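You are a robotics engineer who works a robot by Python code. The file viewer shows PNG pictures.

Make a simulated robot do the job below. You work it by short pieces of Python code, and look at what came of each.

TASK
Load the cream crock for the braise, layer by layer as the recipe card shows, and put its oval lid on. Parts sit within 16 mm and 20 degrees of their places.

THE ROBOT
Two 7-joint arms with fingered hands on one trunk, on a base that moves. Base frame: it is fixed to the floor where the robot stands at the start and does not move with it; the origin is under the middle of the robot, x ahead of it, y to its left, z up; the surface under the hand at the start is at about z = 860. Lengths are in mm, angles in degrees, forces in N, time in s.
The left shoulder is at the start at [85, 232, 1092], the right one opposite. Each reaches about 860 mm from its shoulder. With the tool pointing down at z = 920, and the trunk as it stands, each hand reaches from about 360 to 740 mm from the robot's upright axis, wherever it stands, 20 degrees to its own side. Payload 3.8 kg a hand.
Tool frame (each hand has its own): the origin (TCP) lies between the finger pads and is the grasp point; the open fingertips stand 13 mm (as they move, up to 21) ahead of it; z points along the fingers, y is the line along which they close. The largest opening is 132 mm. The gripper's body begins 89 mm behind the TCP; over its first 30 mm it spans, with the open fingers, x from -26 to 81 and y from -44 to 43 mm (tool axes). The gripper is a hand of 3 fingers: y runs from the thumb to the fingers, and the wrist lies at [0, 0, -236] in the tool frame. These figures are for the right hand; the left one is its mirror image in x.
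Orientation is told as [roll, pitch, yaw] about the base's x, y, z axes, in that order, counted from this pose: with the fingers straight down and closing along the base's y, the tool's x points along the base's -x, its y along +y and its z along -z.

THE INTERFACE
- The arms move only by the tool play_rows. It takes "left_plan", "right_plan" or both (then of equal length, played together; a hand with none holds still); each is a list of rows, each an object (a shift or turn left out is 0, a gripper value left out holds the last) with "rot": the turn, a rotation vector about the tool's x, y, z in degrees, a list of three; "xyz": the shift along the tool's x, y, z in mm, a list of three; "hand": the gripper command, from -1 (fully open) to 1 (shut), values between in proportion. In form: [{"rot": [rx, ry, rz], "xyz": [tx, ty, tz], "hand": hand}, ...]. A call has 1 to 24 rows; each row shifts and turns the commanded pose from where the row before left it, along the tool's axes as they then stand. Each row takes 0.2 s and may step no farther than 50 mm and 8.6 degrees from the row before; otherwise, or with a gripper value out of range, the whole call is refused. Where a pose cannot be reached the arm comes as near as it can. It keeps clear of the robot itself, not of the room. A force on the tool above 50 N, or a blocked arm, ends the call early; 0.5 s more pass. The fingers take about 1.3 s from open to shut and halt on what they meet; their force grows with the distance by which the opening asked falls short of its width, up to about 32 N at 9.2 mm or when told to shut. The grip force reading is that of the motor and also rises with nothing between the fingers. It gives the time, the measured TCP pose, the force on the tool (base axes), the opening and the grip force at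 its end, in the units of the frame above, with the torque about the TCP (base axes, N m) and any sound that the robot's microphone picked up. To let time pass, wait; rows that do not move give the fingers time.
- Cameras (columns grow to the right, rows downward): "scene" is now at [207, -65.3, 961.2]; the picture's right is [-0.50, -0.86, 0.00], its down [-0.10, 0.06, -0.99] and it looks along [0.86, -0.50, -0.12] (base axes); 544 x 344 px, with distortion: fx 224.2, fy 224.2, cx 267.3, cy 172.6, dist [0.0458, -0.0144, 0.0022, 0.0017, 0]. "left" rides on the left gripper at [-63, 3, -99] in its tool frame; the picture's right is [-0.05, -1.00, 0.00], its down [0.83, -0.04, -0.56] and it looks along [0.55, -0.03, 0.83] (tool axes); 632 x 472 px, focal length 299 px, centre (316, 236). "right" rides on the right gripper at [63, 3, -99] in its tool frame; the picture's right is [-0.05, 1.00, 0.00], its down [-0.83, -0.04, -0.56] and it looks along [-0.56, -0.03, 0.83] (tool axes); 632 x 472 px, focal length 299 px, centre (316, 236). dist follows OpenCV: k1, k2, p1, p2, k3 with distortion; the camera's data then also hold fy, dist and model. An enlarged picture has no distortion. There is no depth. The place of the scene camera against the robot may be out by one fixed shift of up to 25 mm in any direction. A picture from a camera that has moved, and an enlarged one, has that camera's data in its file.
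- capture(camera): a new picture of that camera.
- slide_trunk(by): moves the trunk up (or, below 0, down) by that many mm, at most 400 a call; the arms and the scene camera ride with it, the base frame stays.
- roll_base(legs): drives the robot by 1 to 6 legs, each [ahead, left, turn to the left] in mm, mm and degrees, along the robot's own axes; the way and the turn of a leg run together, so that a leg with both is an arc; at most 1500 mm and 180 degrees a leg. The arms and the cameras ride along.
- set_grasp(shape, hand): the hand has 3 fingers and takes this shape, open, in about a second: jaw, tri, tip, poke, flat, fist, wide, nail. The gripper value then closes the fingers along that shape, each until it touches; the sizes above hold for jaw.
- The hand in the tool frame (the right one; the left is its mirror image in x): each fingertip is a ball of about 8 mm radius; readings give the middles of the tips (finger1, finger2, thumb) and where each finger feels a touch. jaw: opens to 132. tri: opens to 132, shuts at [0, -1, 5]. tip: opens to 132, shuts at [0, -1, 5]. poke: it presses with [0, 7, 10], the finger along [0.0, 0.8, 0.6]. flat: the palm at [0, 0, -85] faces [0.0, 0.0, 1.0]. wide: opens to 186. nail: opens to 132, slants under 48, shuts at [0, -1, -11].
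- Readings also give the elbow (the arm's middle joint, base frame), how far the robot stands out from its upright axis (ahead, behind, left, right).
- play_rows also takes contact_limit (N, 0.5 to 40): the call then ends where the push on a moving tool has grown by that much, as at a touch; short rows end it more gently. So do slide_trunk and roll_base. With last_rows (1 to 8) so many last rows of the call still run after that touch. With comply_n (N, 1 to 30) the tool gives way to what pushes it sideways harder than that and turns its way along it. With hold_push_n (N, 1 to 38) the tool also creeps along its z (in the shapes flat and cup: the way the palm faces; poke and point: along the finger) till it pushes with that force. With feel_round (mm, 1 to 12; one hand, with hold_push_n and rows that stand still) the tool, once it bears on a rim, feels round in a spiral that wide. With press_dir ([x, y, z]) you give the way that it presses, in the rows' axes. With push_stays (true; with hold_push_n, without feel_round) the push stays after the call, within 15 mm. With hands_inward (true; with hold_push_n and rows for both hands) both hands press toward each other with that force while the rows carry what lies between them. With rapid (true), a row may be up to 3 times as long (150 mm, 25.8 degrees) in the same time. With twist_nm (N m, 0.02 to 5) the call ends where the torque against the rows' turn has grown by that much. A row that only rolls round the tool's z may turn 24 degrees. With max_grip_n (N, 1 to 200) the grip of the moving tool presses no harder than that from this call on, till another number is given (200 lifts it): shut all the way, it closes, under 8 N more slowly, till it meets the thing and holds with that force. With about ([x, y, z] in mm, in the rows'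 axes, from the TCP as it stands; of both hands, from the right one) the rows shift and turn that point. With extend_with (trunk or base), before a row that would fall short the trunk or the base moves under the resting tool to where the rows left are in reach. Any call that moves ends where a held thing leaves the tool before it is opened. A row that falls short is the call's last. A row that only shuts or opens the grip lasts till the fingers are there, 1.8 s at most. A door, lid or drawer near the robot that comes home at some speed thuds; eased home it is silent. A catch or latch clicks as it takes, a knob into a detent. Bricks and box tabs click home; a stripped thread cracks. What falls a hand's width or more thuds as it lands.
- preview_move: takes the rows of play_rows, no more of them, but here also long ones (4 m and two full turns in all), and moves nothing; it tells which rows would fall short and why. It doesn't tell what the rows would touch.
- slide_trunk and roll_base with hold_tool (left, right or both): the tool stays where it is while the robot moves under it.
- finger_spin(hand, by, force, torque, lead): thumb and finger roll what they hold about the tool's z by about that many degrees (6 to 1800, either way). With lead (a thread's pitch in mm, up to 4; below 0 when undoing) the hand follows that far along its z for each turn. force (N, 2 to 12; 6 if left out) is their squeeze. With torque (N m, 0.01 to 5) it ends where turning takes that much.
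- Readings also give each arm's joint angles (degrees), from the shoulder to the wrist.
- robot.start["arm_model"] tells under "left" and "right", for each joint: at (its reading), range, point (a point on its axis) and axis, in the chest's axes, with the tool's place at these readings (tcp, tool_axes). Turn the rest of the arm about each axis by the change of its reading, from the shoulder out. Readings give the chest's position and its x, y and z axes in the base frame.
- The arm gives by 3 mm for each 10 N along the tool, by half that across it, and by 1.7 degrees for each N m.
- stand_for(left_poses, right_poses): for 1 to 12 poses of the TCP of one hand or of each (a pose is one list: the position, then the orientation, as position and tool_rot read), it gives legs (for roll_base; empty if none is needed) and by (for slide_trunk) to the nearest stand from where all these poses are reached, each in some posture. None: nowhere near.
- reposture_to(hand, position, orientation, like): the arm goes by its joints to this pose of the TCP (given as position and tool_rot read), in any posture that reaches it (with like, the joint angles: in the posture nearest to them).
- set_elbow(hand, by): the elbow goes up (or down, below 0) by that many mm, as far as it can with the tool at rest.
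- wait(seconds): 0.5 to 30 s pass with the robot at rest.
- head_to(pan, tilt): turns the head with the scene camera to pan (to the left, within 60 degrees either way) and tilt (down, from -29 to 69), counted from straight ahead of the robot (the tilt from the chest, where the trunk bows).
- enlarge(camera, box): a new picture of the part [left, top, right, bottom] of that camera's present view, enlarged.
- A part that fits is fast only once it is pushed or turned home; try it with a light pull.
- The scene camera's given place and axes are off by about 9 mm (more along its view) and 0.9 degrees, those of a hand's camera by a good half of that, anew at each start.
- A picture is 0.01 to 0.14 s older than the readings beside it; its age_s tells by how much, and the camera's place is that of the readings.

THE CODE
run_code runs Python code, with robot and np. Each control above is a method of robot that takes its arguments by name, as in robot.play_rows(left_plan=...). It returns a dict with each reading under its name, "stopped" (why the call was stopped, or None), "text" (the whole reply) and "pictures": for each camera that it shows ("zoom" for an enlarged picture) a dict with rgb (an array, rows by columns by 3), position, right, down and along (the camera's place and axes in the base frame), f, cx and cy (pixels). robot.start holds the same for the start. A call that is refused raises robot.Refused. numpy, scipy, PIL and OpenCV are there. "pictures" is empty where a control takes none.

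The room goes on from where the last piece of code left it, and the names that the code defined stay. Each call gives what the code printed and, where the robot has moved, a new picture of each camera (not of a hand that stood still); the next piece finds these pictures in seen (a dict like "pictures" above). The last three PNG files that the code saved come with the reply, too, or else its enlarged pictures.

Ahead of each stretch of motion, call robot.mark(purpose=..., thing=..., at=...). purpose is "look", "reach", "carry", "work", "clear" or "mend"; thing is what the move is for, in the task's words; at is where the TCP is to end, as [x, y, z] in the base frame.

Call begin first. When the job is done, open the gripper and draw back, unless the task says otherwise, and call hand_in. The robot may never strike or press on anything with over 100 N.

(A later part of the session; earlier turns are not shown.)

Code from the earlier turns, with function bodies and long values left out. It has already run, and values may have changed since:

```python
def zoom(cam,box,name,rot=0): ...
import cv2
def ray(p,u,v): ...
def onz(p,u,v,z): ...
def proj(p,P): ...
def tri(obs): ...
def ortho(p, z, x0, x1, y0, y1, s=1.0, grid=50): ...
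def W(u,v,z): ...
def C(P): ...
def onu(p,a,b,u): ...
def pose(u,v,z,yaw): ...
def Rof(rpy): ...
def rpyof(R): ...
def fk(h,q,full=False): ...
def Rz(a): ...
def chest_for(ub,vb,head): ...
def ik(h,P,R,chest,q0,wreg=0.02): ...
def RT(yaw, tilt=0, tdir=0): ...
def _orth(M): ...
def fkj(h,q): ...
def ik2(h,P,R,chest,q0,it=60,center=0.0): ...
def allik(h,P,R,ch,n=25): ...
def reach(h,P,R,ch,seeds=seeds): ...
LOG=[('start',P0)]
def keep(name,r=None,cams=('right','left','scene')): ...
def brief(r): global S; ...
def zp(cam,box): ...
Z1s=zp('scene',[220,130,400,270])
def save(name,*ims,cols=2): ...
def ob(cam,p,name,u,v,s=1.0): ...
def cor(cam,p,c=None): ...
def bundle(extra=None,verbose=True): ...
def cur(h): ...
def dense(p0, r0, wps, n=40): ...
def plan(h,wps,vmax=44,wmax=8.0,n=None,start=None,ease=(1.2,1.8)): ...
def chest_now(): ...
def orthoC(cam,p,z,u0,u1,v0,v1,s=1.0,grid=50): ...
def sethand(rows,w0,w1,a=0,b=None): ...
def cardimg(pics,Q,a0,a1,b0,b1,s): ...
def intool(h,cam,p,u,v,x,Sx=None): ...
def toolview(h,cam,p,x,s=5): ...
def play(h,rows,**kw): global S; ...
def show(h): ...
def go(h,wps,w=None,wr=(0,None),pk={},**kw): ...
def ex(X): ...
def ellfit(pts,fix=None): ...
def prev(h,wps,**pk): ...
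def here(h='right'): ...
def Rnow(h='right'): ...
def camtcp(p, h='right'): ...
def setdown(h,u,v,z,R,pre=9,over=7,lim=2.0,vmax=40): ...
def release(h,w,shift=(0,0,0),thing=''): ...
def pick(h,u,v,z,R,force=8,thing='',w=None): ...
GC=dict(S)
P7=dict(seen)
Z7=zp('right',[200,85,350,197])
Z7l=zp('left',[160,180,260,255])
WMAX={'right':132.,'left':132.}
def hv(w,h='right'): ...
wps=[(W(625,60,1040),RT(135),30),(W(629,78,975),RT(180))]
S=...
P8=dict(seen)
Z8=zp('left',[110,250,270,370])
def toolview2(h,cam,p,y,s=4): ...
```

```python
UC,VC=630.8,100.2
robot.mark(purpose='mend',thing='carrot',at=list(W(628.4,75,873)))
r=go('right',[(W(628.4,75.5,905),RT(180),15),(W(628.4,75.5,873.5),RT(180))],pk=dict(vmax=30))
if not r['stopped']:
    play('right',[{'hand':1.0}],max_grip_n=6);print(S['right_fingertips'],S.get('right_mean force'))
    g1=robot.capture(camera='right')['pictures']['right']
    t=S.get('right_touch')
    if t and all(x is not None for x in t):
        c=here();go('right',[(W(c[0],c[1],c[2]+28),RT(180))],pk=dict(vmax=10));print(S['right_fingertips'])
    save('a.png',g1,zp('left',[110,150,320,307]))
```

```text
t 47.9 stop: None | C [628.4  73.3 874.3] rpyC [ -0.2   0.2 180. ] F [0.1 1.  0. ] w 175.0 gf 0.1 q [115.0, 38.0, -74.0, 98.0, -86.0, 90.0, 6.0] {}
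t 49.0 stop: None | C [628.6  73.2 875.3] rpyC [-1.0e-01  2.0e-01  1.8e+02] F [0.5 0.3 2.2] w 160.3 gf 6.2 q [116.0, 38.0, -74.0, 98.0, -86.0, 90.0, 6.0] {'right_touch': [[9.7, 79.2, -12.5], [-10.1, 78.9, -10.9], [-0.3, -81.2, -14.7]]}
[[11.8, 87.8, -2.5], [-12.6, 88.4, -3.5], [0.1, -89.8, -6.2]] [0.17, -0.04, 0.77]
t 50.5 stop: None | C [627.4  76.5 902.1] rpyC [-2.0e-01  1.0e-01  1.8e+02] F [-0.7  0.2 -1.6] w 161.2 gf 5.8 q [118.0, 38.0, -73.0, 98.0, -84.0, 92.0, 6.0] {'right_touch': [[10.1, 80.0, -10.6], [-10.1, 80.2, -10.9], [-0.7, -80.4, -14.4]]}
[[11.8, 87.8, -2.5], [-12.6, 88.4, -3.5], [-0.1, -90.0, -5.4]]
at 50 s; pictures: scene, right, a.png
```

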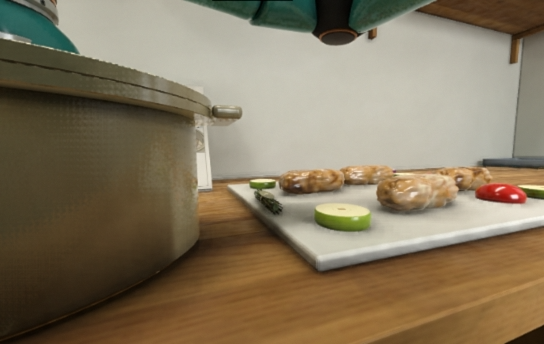

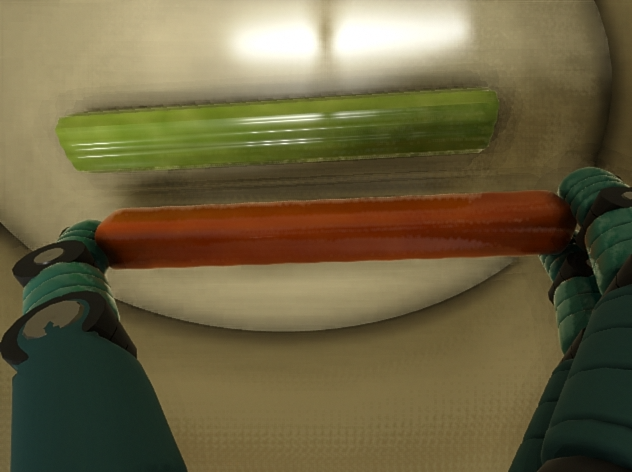

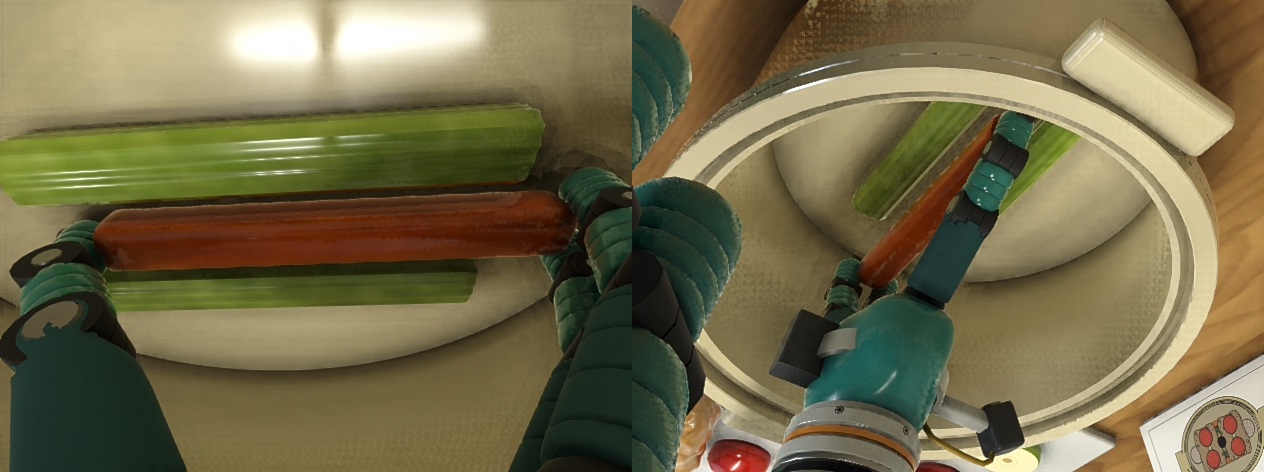

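```python
c=here();Rp=RT(180,4,180);T=(575.5,96.5)
robot.mark(purpose='carry',thing='carrot',at=list(W(T[0],T[1],875)))
r=go('right',[(W(612,84,908),RT(180,1,180),12),(W(T[0],T[1],906),Rp,12),(W(T[0],T[1],884),Rp)],pk=dict(vmax=14))
if not r['stopped']:
    r=go('right',[(W(T[0],T[1],869),Rp)],pk=dict(vmax=4,ease=(0,0)),contact_limit=2.0)
p=robot.capture(camera='right')['pictures']['right']
save('a.png',orthoC('right',p,880,500,700,-70,260,3,20));save('b.png',zp('left',[110,150,320,307]))
```

```text
t 52.1 stop: None | C [575.   93.3 884.1] rpyC [   0.    -4.2 -179.8] F [ 0.6  0.4 -0.9] w 161.2 gf 6.1 q [116.0, 34.0, -73.0, 100.0, -82.0, 91.0, 12.0] {'right_touch': [[9.7, 79.9, -11.2], [-9.9, 80.1, -10.5], [0.7, -80.2, -14.2]]}
t 53.4 stop: stopped in row 4 (right hand): the force on the tool changed by as much as was asked; the commanded pose now lies on the row's line, as far along as the tool got | C [575.3  94.6 875. ] rpyC [  -0.2   -4.3 -179.9] F [0.8 0.1 0.5] w 161.3 gf 6.0 q [116.0, 34.0, -73.0, 100.0, -83.0, 90.0, 12.0] {'right_touch': [[10.0, 80.1, -10.6], [-9.4, 79.5, -10.0], [0.4, -80.7, -14.3]]}
at 53 s; pictures: scene, right, a.png, b.png
```

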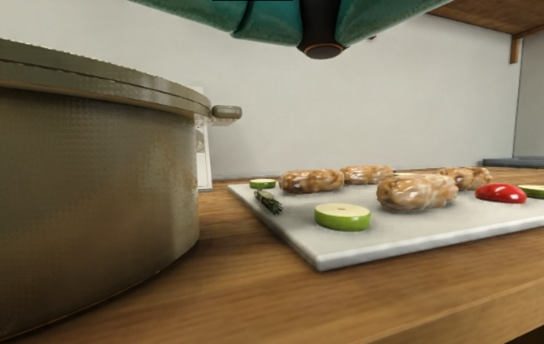

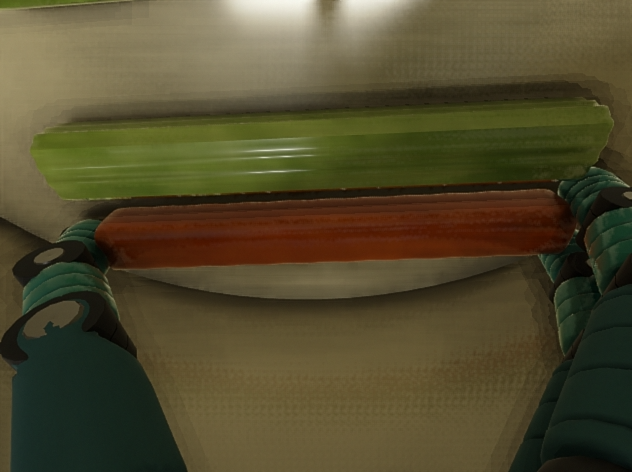

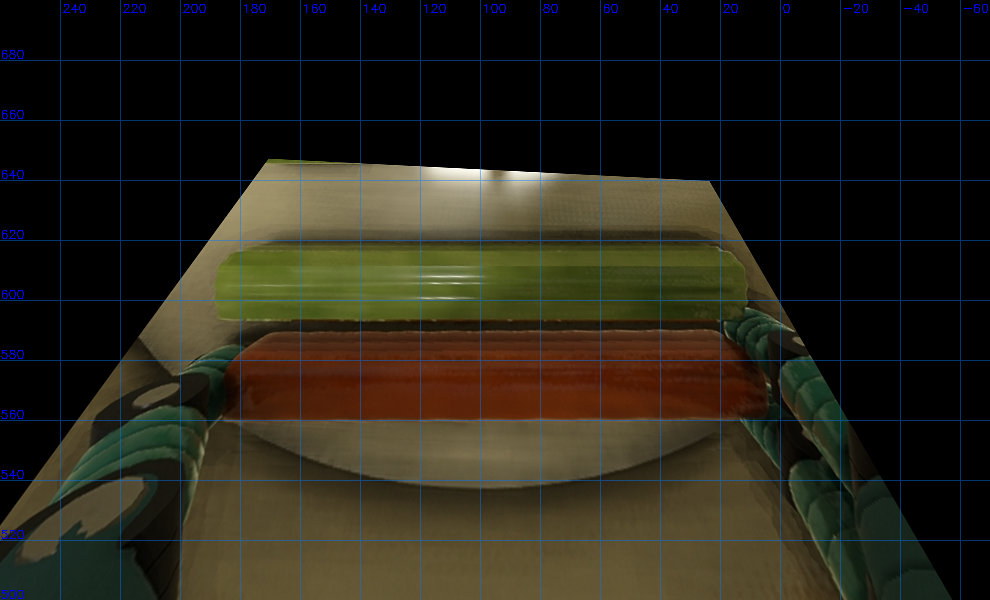

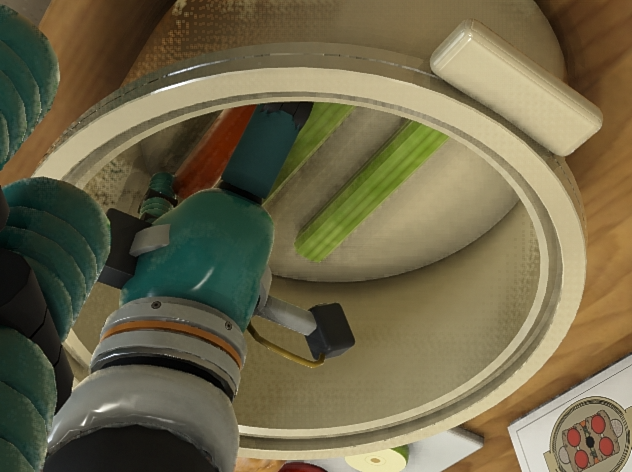

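```python
LOG.append(('inC1',dict(seen)))
c=here();Rg=RT(178.4,7,0)
wps=[(W(c[0]+6,c[1],1045),RT(180,2,180),55),(W(790,-260,1035),RT(179,5,0),90),(W(860,-333,935),Rg)]
if prev('right',wps+[(W(865,-338,876),Rg)]):
    release('right',171,(0,0,0),'carrot')
    robot.mark(purpose='reach',thing='carrot',at=list(W(865,-338,877)))
    go('right',wps,w=175,wr=(5,9),pk=dict(ease=(2,1.8)));print(S['right_fingertips'])
    p=robot.capture(camera='right')['pictures']['right']
    save('a.png',orthoC('right',p,888,740,940,-520,-160,3,20))
    save('b.png',zp('left',[110,150,320,307]))
```

```text
t 54.4 stop: None | C [575.4  94.5 874.7] rpyC [ 1.000e-01 -4.300e+00 -1.799e+02] F [-0.7 -0.1 -0.1] w 170.5 gf 0.0 q [116.0, 33.0, -73.0, 100.0, -83.0, 90.0, 12.0] {}
t 58.5 stop: None | C [ 859.5 -330.7  936.7] rpyC [ -0.2   7.  178.3] F [0.3 0.4 0.3] w 175.4 gf 0.1 q [108.0, 80.0, -72.0, 71.0, -85.0, 89.0, -60.0] {}
[[11.7, 96.7, -8.7], [-11.6, 96.5, -8.3], [0.0, -96.4, -10.9]]
at 58 s; pictures: scene, right, a.png, b.png
```

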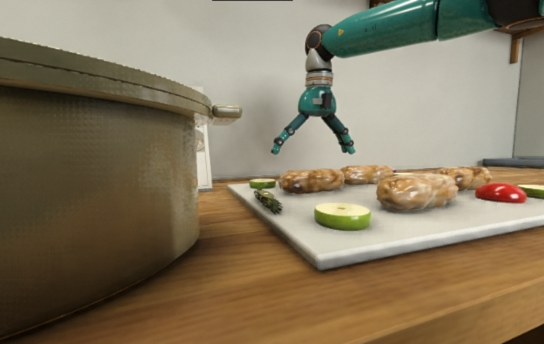

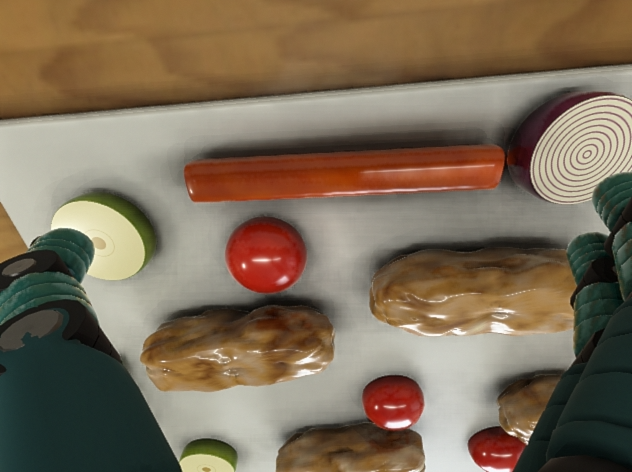

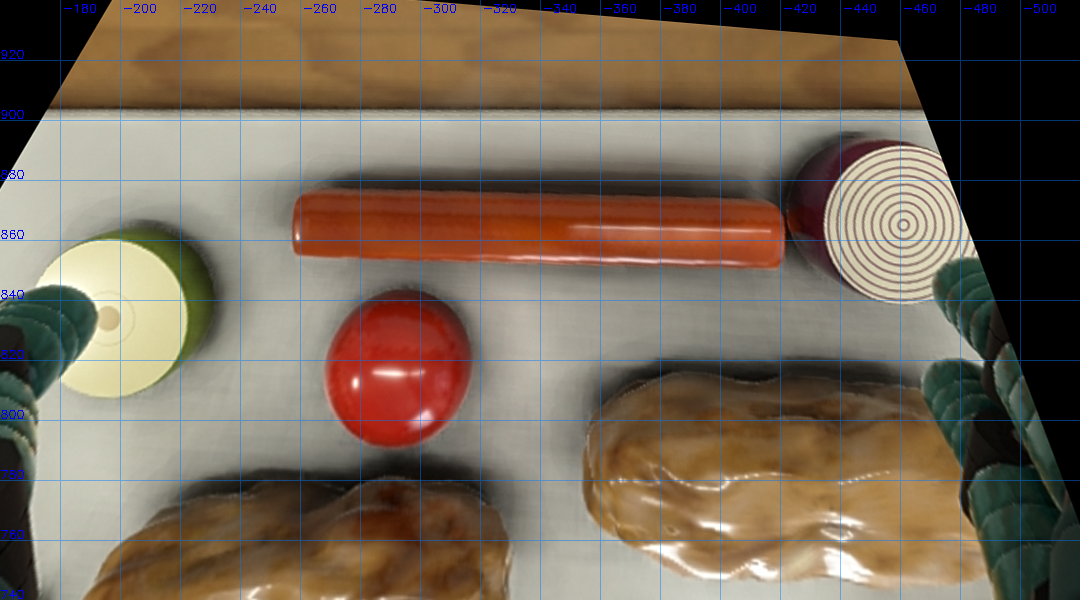

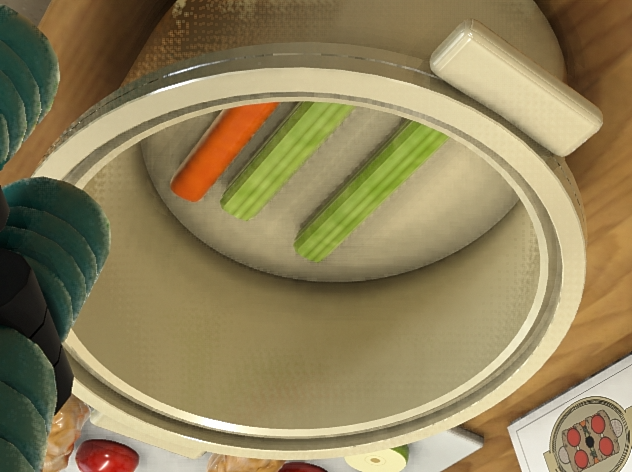

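```python
P9=dict(seen);LOG.append(('hoverC2',P9))
Z9a=zp('right',[490,85,632,215]);Z9b=zp('right',[40,180,170,290])
save('a.png',Z9a,Z9b)
ob('right',P9['right'],'oL',587.3,155,1);ob('right',P9['right'],'aFL',100,243,1.5)
LH=dict(LOG)
ob('right',LH['hoverC1']['right'],'aFL',26,202,1)
bundle(ex)
save('b.png',orthoC('right',P9['right'],891,800,920,-500,-180,4,10))
```

```text
right [-5.11  1.56  2.89 -0.14 -0.42 -0.15] +- [0.53 0.88 0.78 0.11 0.09 0.09]
left [ 0.11  4.94  4.64 -0.75 -0.05  0.04] +- [2.17 3.11 1.55 0.28 0.19 0.21]
scene [-8.83 18.69 -4.99  0.97  0.26  0.29] +- [2.97 2.93 5.2  0.41 0.39 0.53]
aFL [ 833.9 -195.6  886.9] [0.6 0.5 0.9]
aNL [ 583.5 -196.6  887. ] [0.6 0.7 0.9]
aNR [ 578.7 -557.4  886.8] [0.6 0.7 1. ]
oL [ 865.7 -456.4  892.7] [0.5 0.5 1.2]
tFL [ 902.1 -132.7  870.9] [1.7 1.1 0.7]
tNL [ 526.1 -131.6  871.2] [0.7 1.  0.6]
rms 0.77 [('right', 'oL', [2.4, -1.3])]
at 58 s; pictures: a.png, b.png
```

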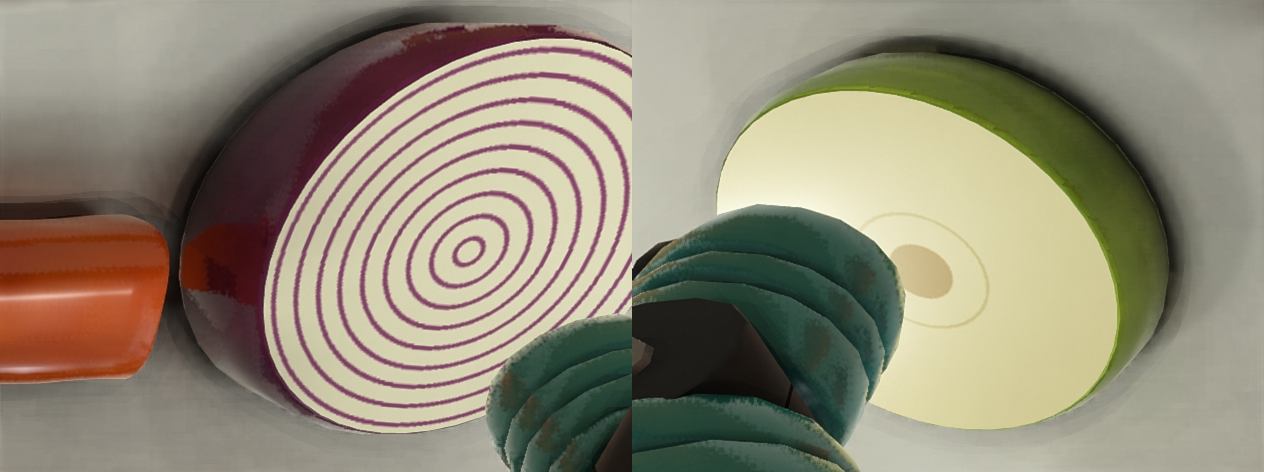

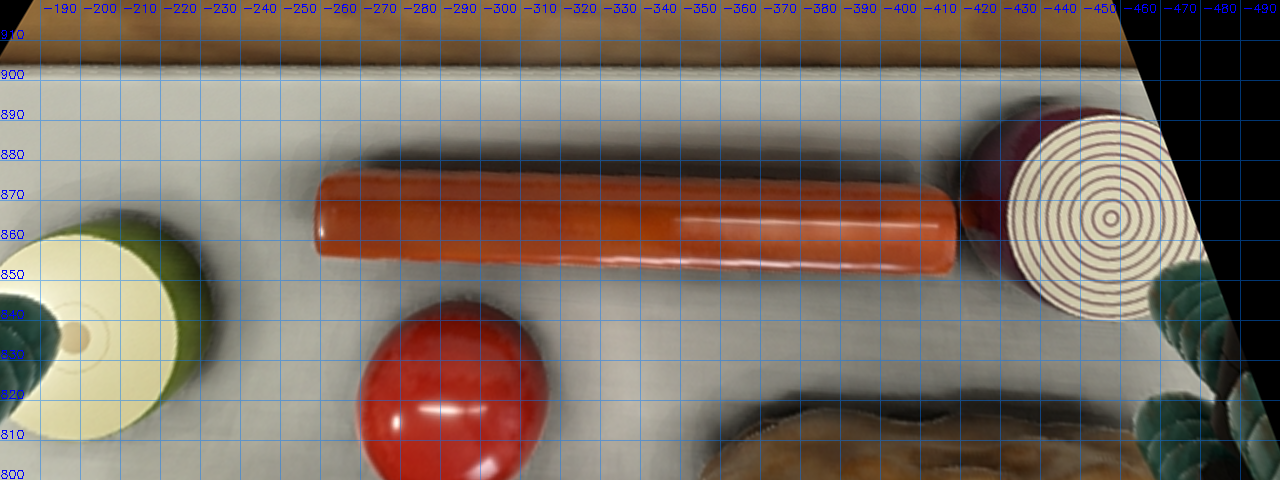

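```python
Rg=RT(178.1,7,0);u=862.8
robot.mark(purpose='reach',thing='carrot',at=list(W(u,-338,879)))
r=go('right',[(W(u,-329.5,898),Rg)],w=171,wr=(0,1),pk=dict(vmax=20))
if not r['stopped']:
    r=go('right',[(W(u,-332,888.5),Rg,3),(W(u,-338,886),Rg,3),(W(u,-338.5,878.8),Rg)],pk=dict(vmax=4,ease=(0,0)),contact_limit=6)
print(S['right_fingertips'])
g0=robot.capture(camera='right')['pictures']['right']
if not r['stopped']:
    play('right',[{'hand':1.0}],max_grip_n=6);print(S['right_fingertips'],S.get('right_mean force'))
save('a.png',g0)
```

```text
t 59.6 stop: None | C [ 863.2 -328.5  899.3] rpyC [-1.000e-01  7.000e+00  1.782e+02] F [-0.2  0.2  0.1] w 171.4 gf 0.0 q [104.0, 79.0, -73.0, 72.0, -86.0, 85.0, -60.0] {}
t 61.6 stop: stopped in row 7 (right hand): the force on the tool changed by as much as was asked; the commanded pose now lies on the row's line, as far along as the tool got | C [ 863.8 -338.9  887.3] rpyC [  0.6   7.2 178.3] F [0.2 0.1 2.5] w 170.1 gf 0.0 q [103.0, 79.0, -73.0, 72.0, -87.0, 84.0, -60.0] {'right_touch': [[8.7, 99.0, -1.5], None, None]}
[[12.6, 93.1, -6.3], [-12.0, 92.1, -6.1], [0.3, -93.8, -8.3]]
at 62 s; pictures: scene, right, a.png
```

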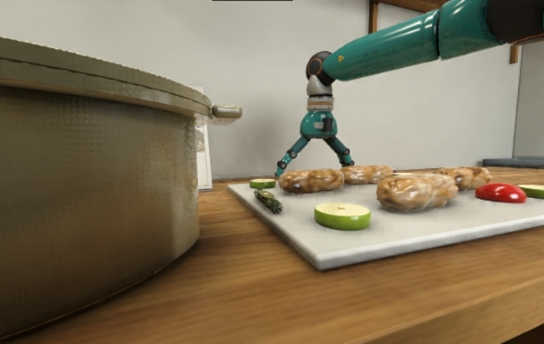

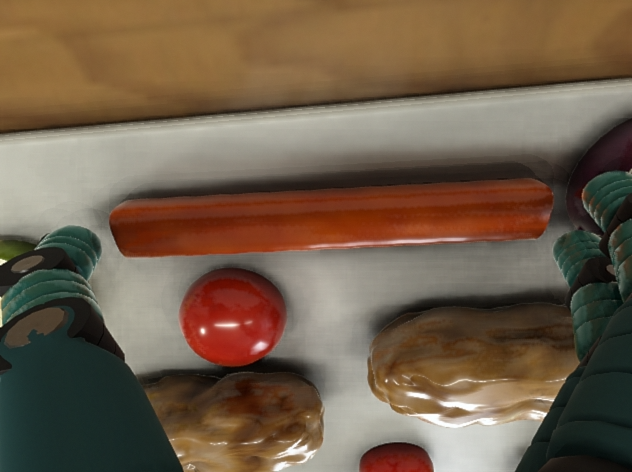

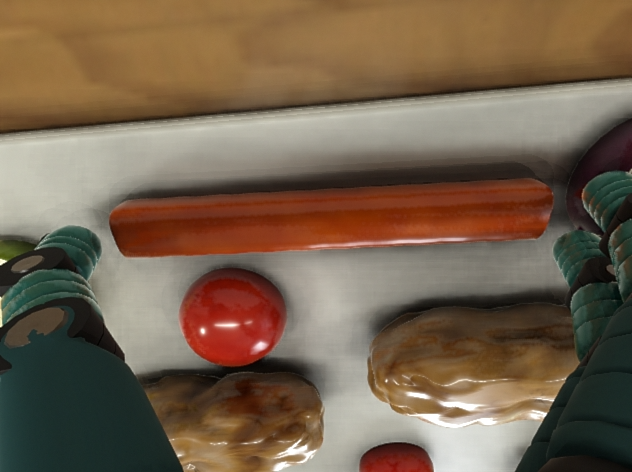

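```python
p=seen['right']
save('a.png',orthoC('right',p,891,800,920,-500,-180,4,10))
R=Rnow();P=np.array(S['right_position'])
print([C(P+R@np.array(t)).round(1) for t in S['right_fingertips']],C(P+R@np.array(S['right_touch'][0])).round(1))
save('b.png',zp('right',[500,100,632,300]),zp('scene',[300,120,400,190]))
```

```text
[array([ 872.6, -432.2,  896.1]), array([ 848.2, -430.5,  892.8]), array([ 865.9, -245. ,  894.6])] [ 869.1 -438.1  890.9]
at 62 s; pictures: a.png, b.png
```

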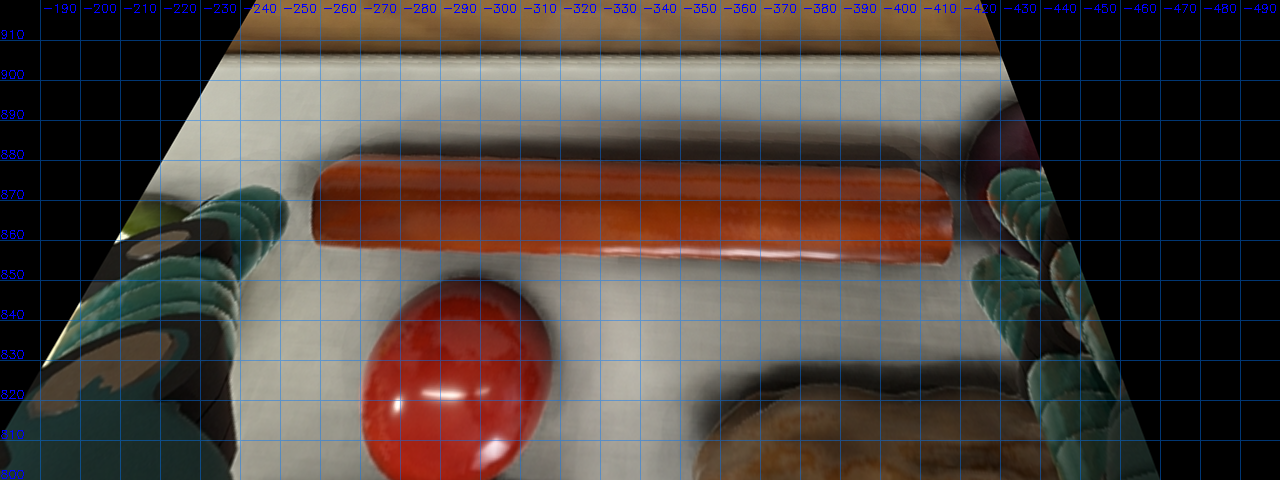

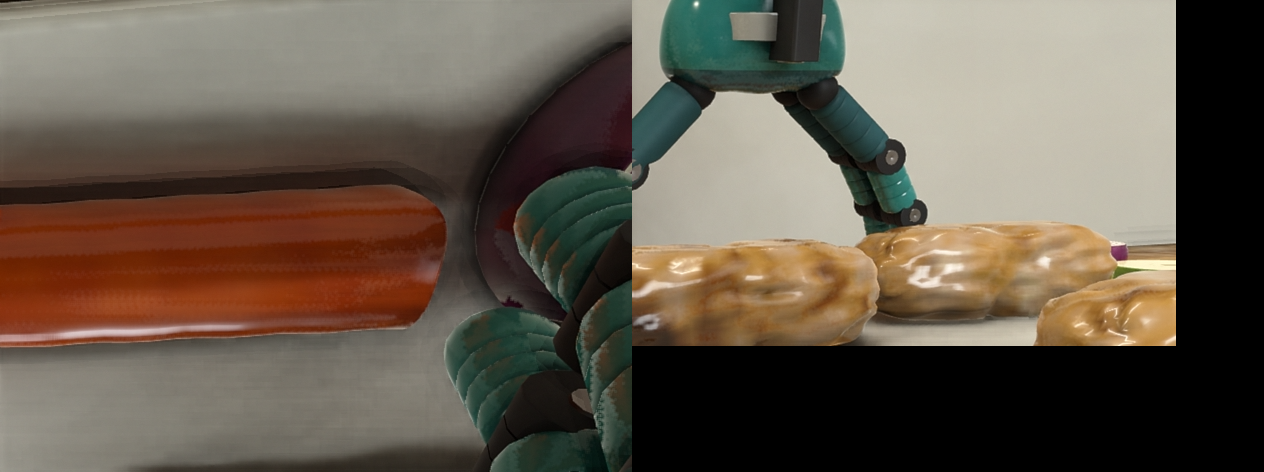

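```python
u=864
r=go('right',[(W(u,-335.5,886),Rg,2),(W(u,-335.5,879),Rg)],pk=dict(vmax=4,ease=(0,0)),contact_limit=6)
print(S['right_fingertips'])
if here()[2]<882.5:
    play('right',[{'hand':1.0}],max_grip_n=6);print(S['right_fingertips'],S.get('right_mean force'))
```

```text
t 62.8 stop: stopped in row 3 (right hand): the force on the tool changed by as much as was asked; the commanded pose now lies on the row's line, as far along as the tool got | C [ 863.7 -337.7  887.7] rpyC [  0.4   7.4 177.8] F [ 1.1 -0.5  4.6] w 170.7 gf 0.0 q [103.0, 79.0, -73.0, 72.0, -87.0, 83.0, -60.0] {'right_touch': [[7.4, 101.7, -3.8], None, None]}
[[12.3, 94.4, -8.0], [-12.0, 92.1, -6.1], [0.3, -93.8, -8.3]]
at 63 s; pictures: scene
```

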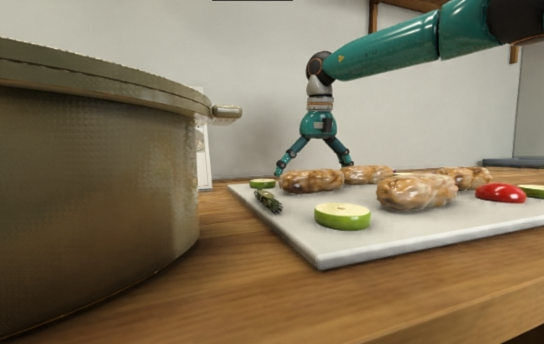

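```python
robot.mark(purpose='mend',thing='carrot',at=list(W(u,-337,879)))
r=go('right',[(W(u,-336.5,892.5),Rg,2),(W(u,-332.5,892),Rg,2),(W(u,-332.5,886.5),Rg)],pk=dict(vmax=4,ease=(0,0)))
if not r['stopped'] and (C(S['right_ft_force'])[2]<3):
    robot.mark(purpose='reach',thing='carrot',at=list(W(u,-337,879)))
    c=here()
    r=go('right',[(W(u,-341,c[2]-1),Rg,2),(W(u,-337.5,879),Rg)],pk=dict(vmax=4,ease=(0,0)),contact_limit=6)
print(S['right_fingertips'])
if here()[2]<882.5:
    play('right',[{'hand':1.0}],max_grip_n=6);print(S['right_fingertips'],S.get('right_mean force'))
```

```text
t 64.2 stop: None | C [ 862.7 -331.5  885.4] rpyC [ -1.5   6.4 178.2] F [-0.1  0.2  0.4] w 169.9 gf 0.0 q [102.0, 79.0, -72.0, 71.0, -85.0, 83.0, -61.0] {}
t 65.4 stop: None | C [ 864.3 -338.3  877.8] rpyC [ -0.6   7.4 177.9] F [-0.7 -0.5 -0.5] w 170.4 gf 0.0 q [101.0, 79.0, -72.0, 72.0, -86.0, 82.0, -61.0] {}
[[11.9, 93.2, -7.1], [-11.8, 95.0, -7.9], [0.3, -93.8, -8.3]]
t 66.7 stop: None | C [ 864.3 -337.   877.9] rpyC [ -0.6   7.4 177.9] F [-0.8  0.2  2.4] w 160.2 gf 6.3 q [102.0, 79.0, -72.0, 72.0, -86.0, 82.0, -61.0] {'right_touch': [[10.3, 80.4, -11.9], [-9.8, 80.0, -11.3], [-0.2, -80.2, -12.7]]}
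[[12.3, 88.3, -4.3], [-12.2, 88.5, -4.2], [0.5, -89.2, -5.8]] [0.0, -0.02, 0.94]
at 67 s; pictures: scene, right
```

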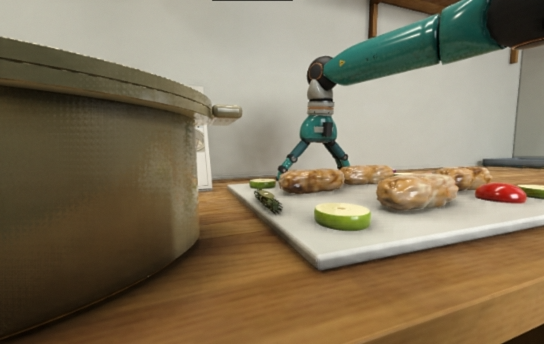

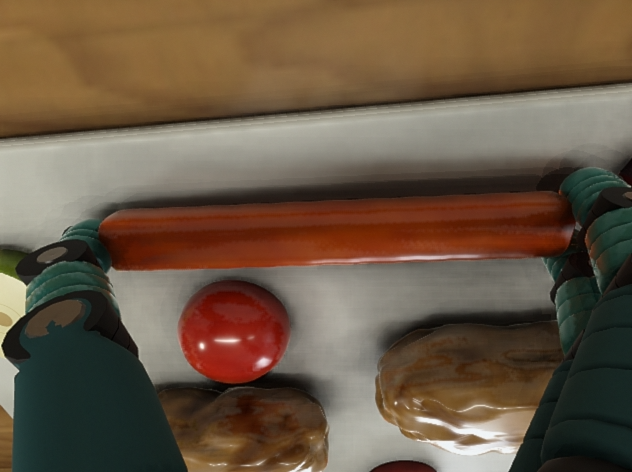

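```python
c=here();Rp=RT(180,13,0);T=(689.5,106)
def held(h='right'):
    t=S.get(h+'_touch');return (not S['stopped']) and t is not None and t[2] is not None and sum(x is not None for x in t)>=2
wps=[(W(c[0]-25,c[1]+20,1040),RT(179,8,0),70),(W(T[0]-8,T[1]-2,1045),Rp,45),(W(T[0]-8,T[1],960),Rp)]
if prev('right',[(W(c[0],c[1],905),Rnow())]+wps+[(W(T[0],T[1],870),Rp)]):
    robot.mark(purpose='carry',thing='carrot',at=list(W(T[0],T[1],874)))
    go('right',[(W(c[0],c[1],c[2]+25),Rnow())],pk=dict(vmax=12))
    if held() and min(x[2] for x in S['right_touch'])<-9:
        go('right',wps,pk=dict(vmax=36,ease=(2,2)))
    p=robot.capture(camera='right')['pictures']['right']
    save('a.png',orthoC('right',p,882,500,760,-70,260,3,20))
    save('b.png',zp('left',[100,150,370,400]))
```

```text
t 67.8 stop: None | C [ 865.3 -337.7  902.8] rpyC [ -0.6   7.3 177.9] F [ 0.2 -1.1 -0.6] w 160.2 gf 6.1 q [104.0, 79.0, -72.0, 71.0, -86.0, 85.0, -61.0] {'right_touch': [[10.0, 79.7, -11.7], [-10.3, 80.4, -11.8], [-0.4, -81.0, -12.1]]}
t 72.2 stop: None | C [681.1 106.5 958.4] rpyC [ -0.2  12.7 179.8] F [ 0.   0.8 -0.8] w 162.1 gf 5.6 q [126.0, 34.0, -74.0, 89.0, -90.0, 94.0, 3.0] {'right_touch': [[9.4, 79.7, -10.9], [-10.4, 79.1, -10.6], [-0.6, -80.6, -13.0]]}
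at 72 s; pictures: scene, right, a.png, b.png
```

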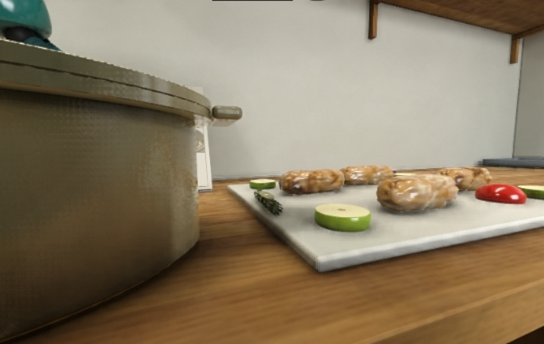

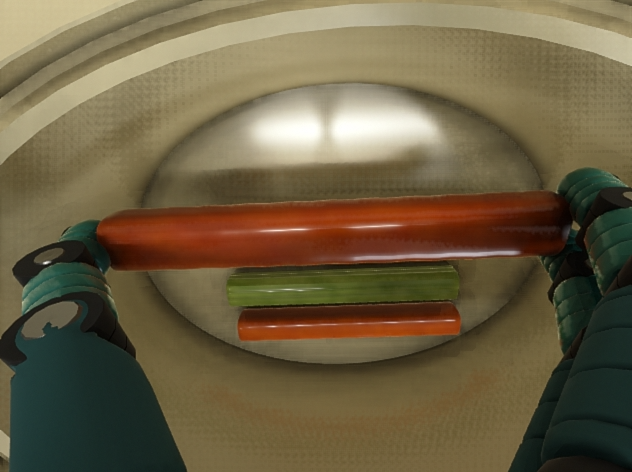

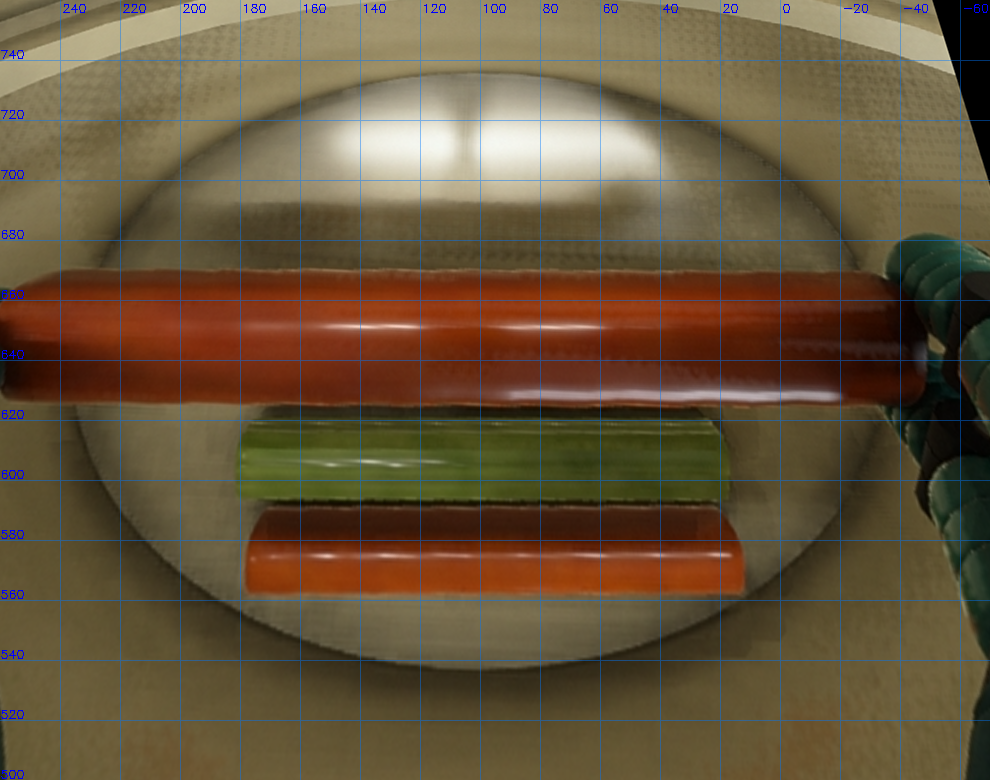

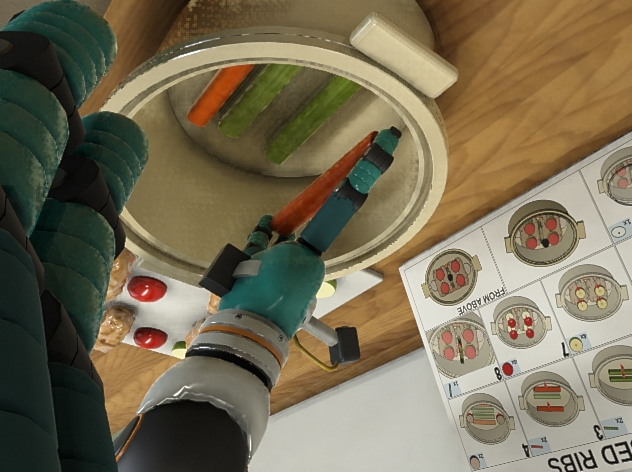

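```python
LOG.append(('overC2',dict(seen)))
r=setdown('right',T[0],T[1],875,Rp,pre=12,vmax=28)
p=robot.capture(camera='right')['pictures']['right']
save('b.png',zp('left',[110,150,320,307]))
```

```text
t 73.8 stop: None | C [690.3 103.9 888.1] rpyC [ 1.000e-01  1.300e+01 -1.796e+02] F [-0.6  0.2 -0.9] w 162.1 gf 6.3 q [120.0, 33.0, -78.0, 90.0, -96.0, 89.0, 3.0] {'right_touch': [[10.3, 78.6, -11.7], [-10.7, 78.3, -11.8], [-0.2, -80.8, -12.7]]}
t 75.5 stop: stopped in row 6 (right hand): the force on the tool changed by as much as was asked; the commanded pose now lies on the row's line, as far along as the tool got | C [688.1 106.5 875.7] rpyC [  0.   13.2 179.8] F [ 0.2 -0.4 -0.1] w 162.2 gf 5.9 q [119.0, 32.0, -79.0, 90.0, -98.0, 88.0, 4.0] {'right_touch': [[10.3, 79.3, -10.9], [-9.8, 80.1, -11.8], [0.0, -79.4, -13.0]]}
at 75 s; pictures: scene, right, b.png
```

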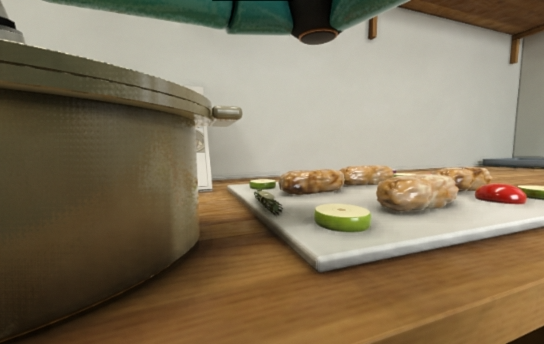

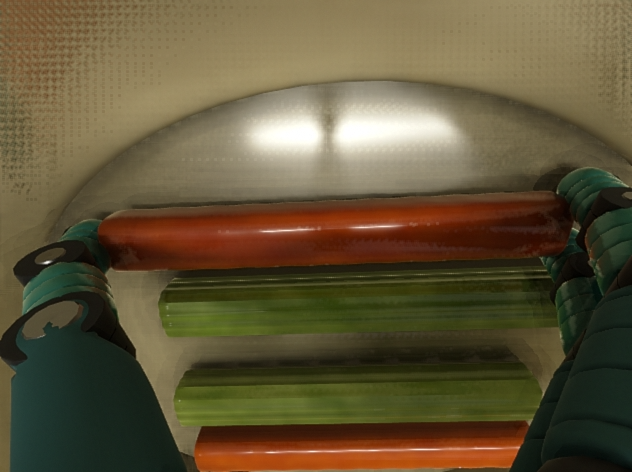

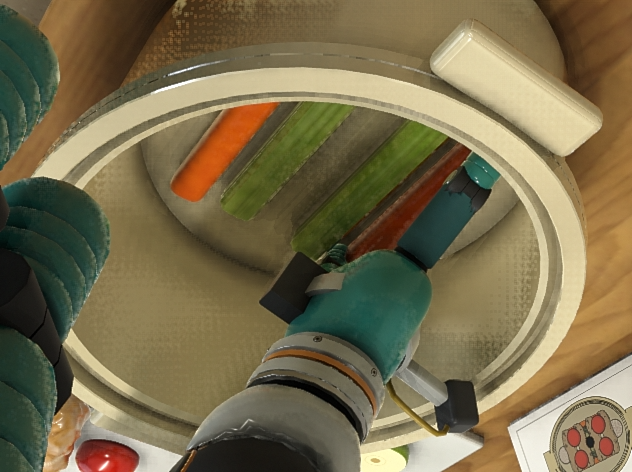

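```python
LOG.append(('inC2',dict(seen)))
c=here();Rg=RT(180,20,0)
wps=[(W(c[0]-14,c[1],1040),RT(180,13,0),55),(W(790,-380,1035),RT(180,18,0),90),(W(852,-466,945),Rg)]
if prev('right',wps+[(W(866,-466,882),Rg)]):
    release('right',171,(0,0,0),'carrot')
    robot.mark(purpose='reach',thing='onion',at=list(W(866,-466,887)))
    go('right',wps,w=150,wr=(7,16),pk=dict(ease=(2,1.8)))
    pw=robot.capture(camera='right')['pictures']['right'];LOG.append(('hoverO1w',{'right':pw}))
    S=robot.set_grasp(shape='tip',hand='right');WMAX['right']=132.;show('right');print(S['right_fingertips'])
    p=robot.capture(camera='right')['pictures']['right']
    save('a.png',orthoC('right',pw,892.5,760,940,-620,-380,3,20))
    save('b.png',zp('left',[110,150,320,307]),zp('scene',[330,70,490,190]))
```

```text
t 76.5 stop: None | C [688.2 106.6 875.8] rpyC [  0.2  13.1 179.9] F [ 0.  -0.6  0.5] w 170.7 gf 0.1 q [119.0, 32.0, -79.0, 90.0, -98.0, 88.0, 4.0] {}
t 81.0 stop: None | C [ 852.2 -464.9  944.5] rpyC [1.00e-01 1.99e+01 1.80e+02] F [0.4 0.1 0.9] w 149.5 gf 0.1 q [98.0, 98.0, -70.0, 77.0, -83.0, 72.0, -75.0] {}
t 81.9 stop: None | C [ 852.  -464.8  944.9] rpyC [  0.2  20.  180. ] F [-0.6 -1.5  0.3] w 131.4 gf 0.0 q [98.0, 98.0, -70.0, 77.0, -83.0, 72.0, -74.0] {}
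[[12.1, 75.3, 5.2], [-11.3, 74.0, 4.9], [0.4, -75.3, 3.6]]
at 82 s; pictures: scene, right, a.png, b.png
```

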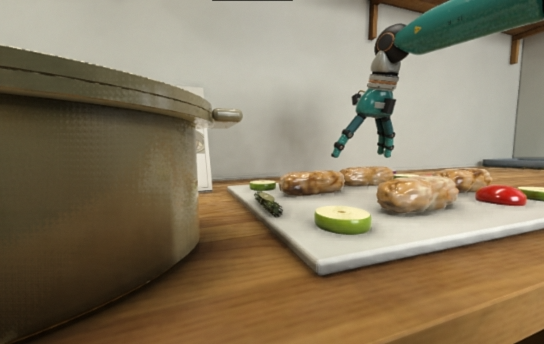

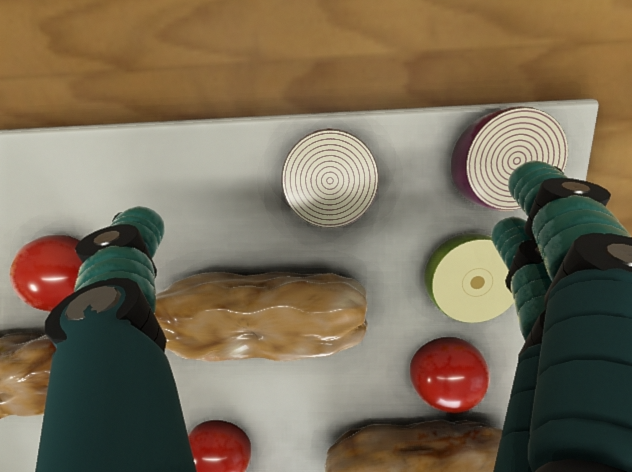

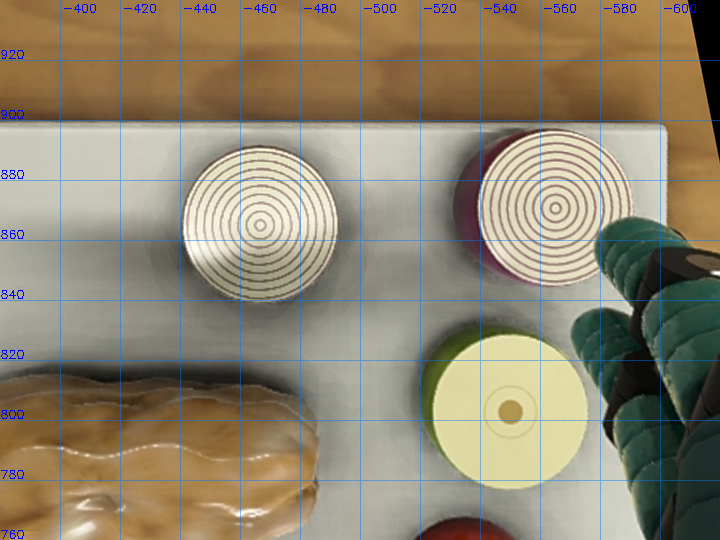

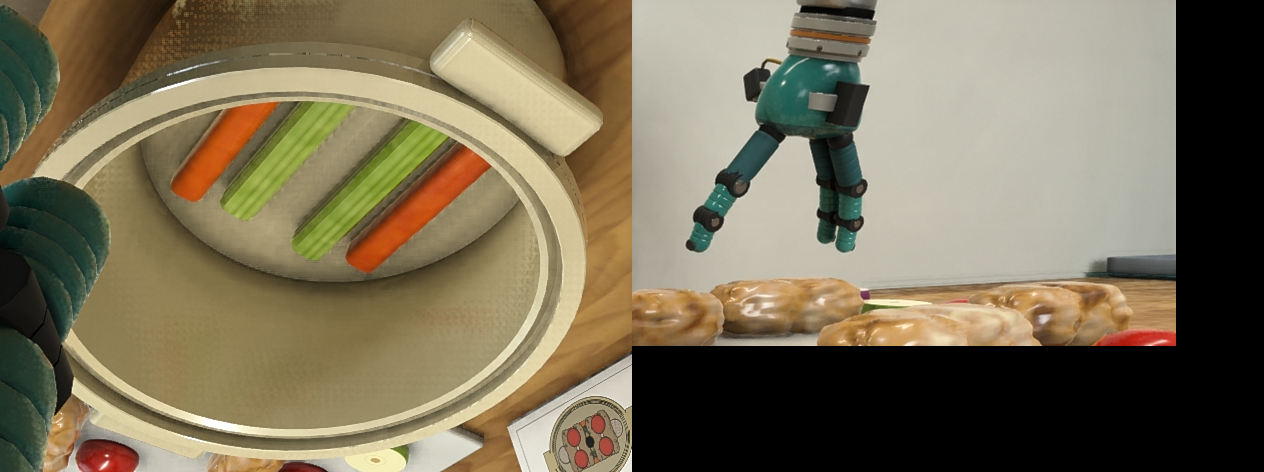

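```python
go('right',[(W(863,-466.5,912),Rg)],w=66,pk=dict(vmax=10));print(S['right_fingertips'])
save('b.png',zp('scene',[340,80,460,190]))
```

```text
t 83.3 stop: None | C [ 865.1 -466.8  911.4] rpyC [1.0e-01 2.0e+01 1.8e+02] F [-0.2  0.  -0.2] w 74.0 gf 0.1 q [95.0, 95.0, -71.0, 75.0, -83.0, 68.0, -75.0] {}
[[11.8, 41.6, 5.5], [-12.4, 42.5, 4.2], [0.2, -45.9, 4.0]]
at 83 s; pictures: scene, right, b.png
```

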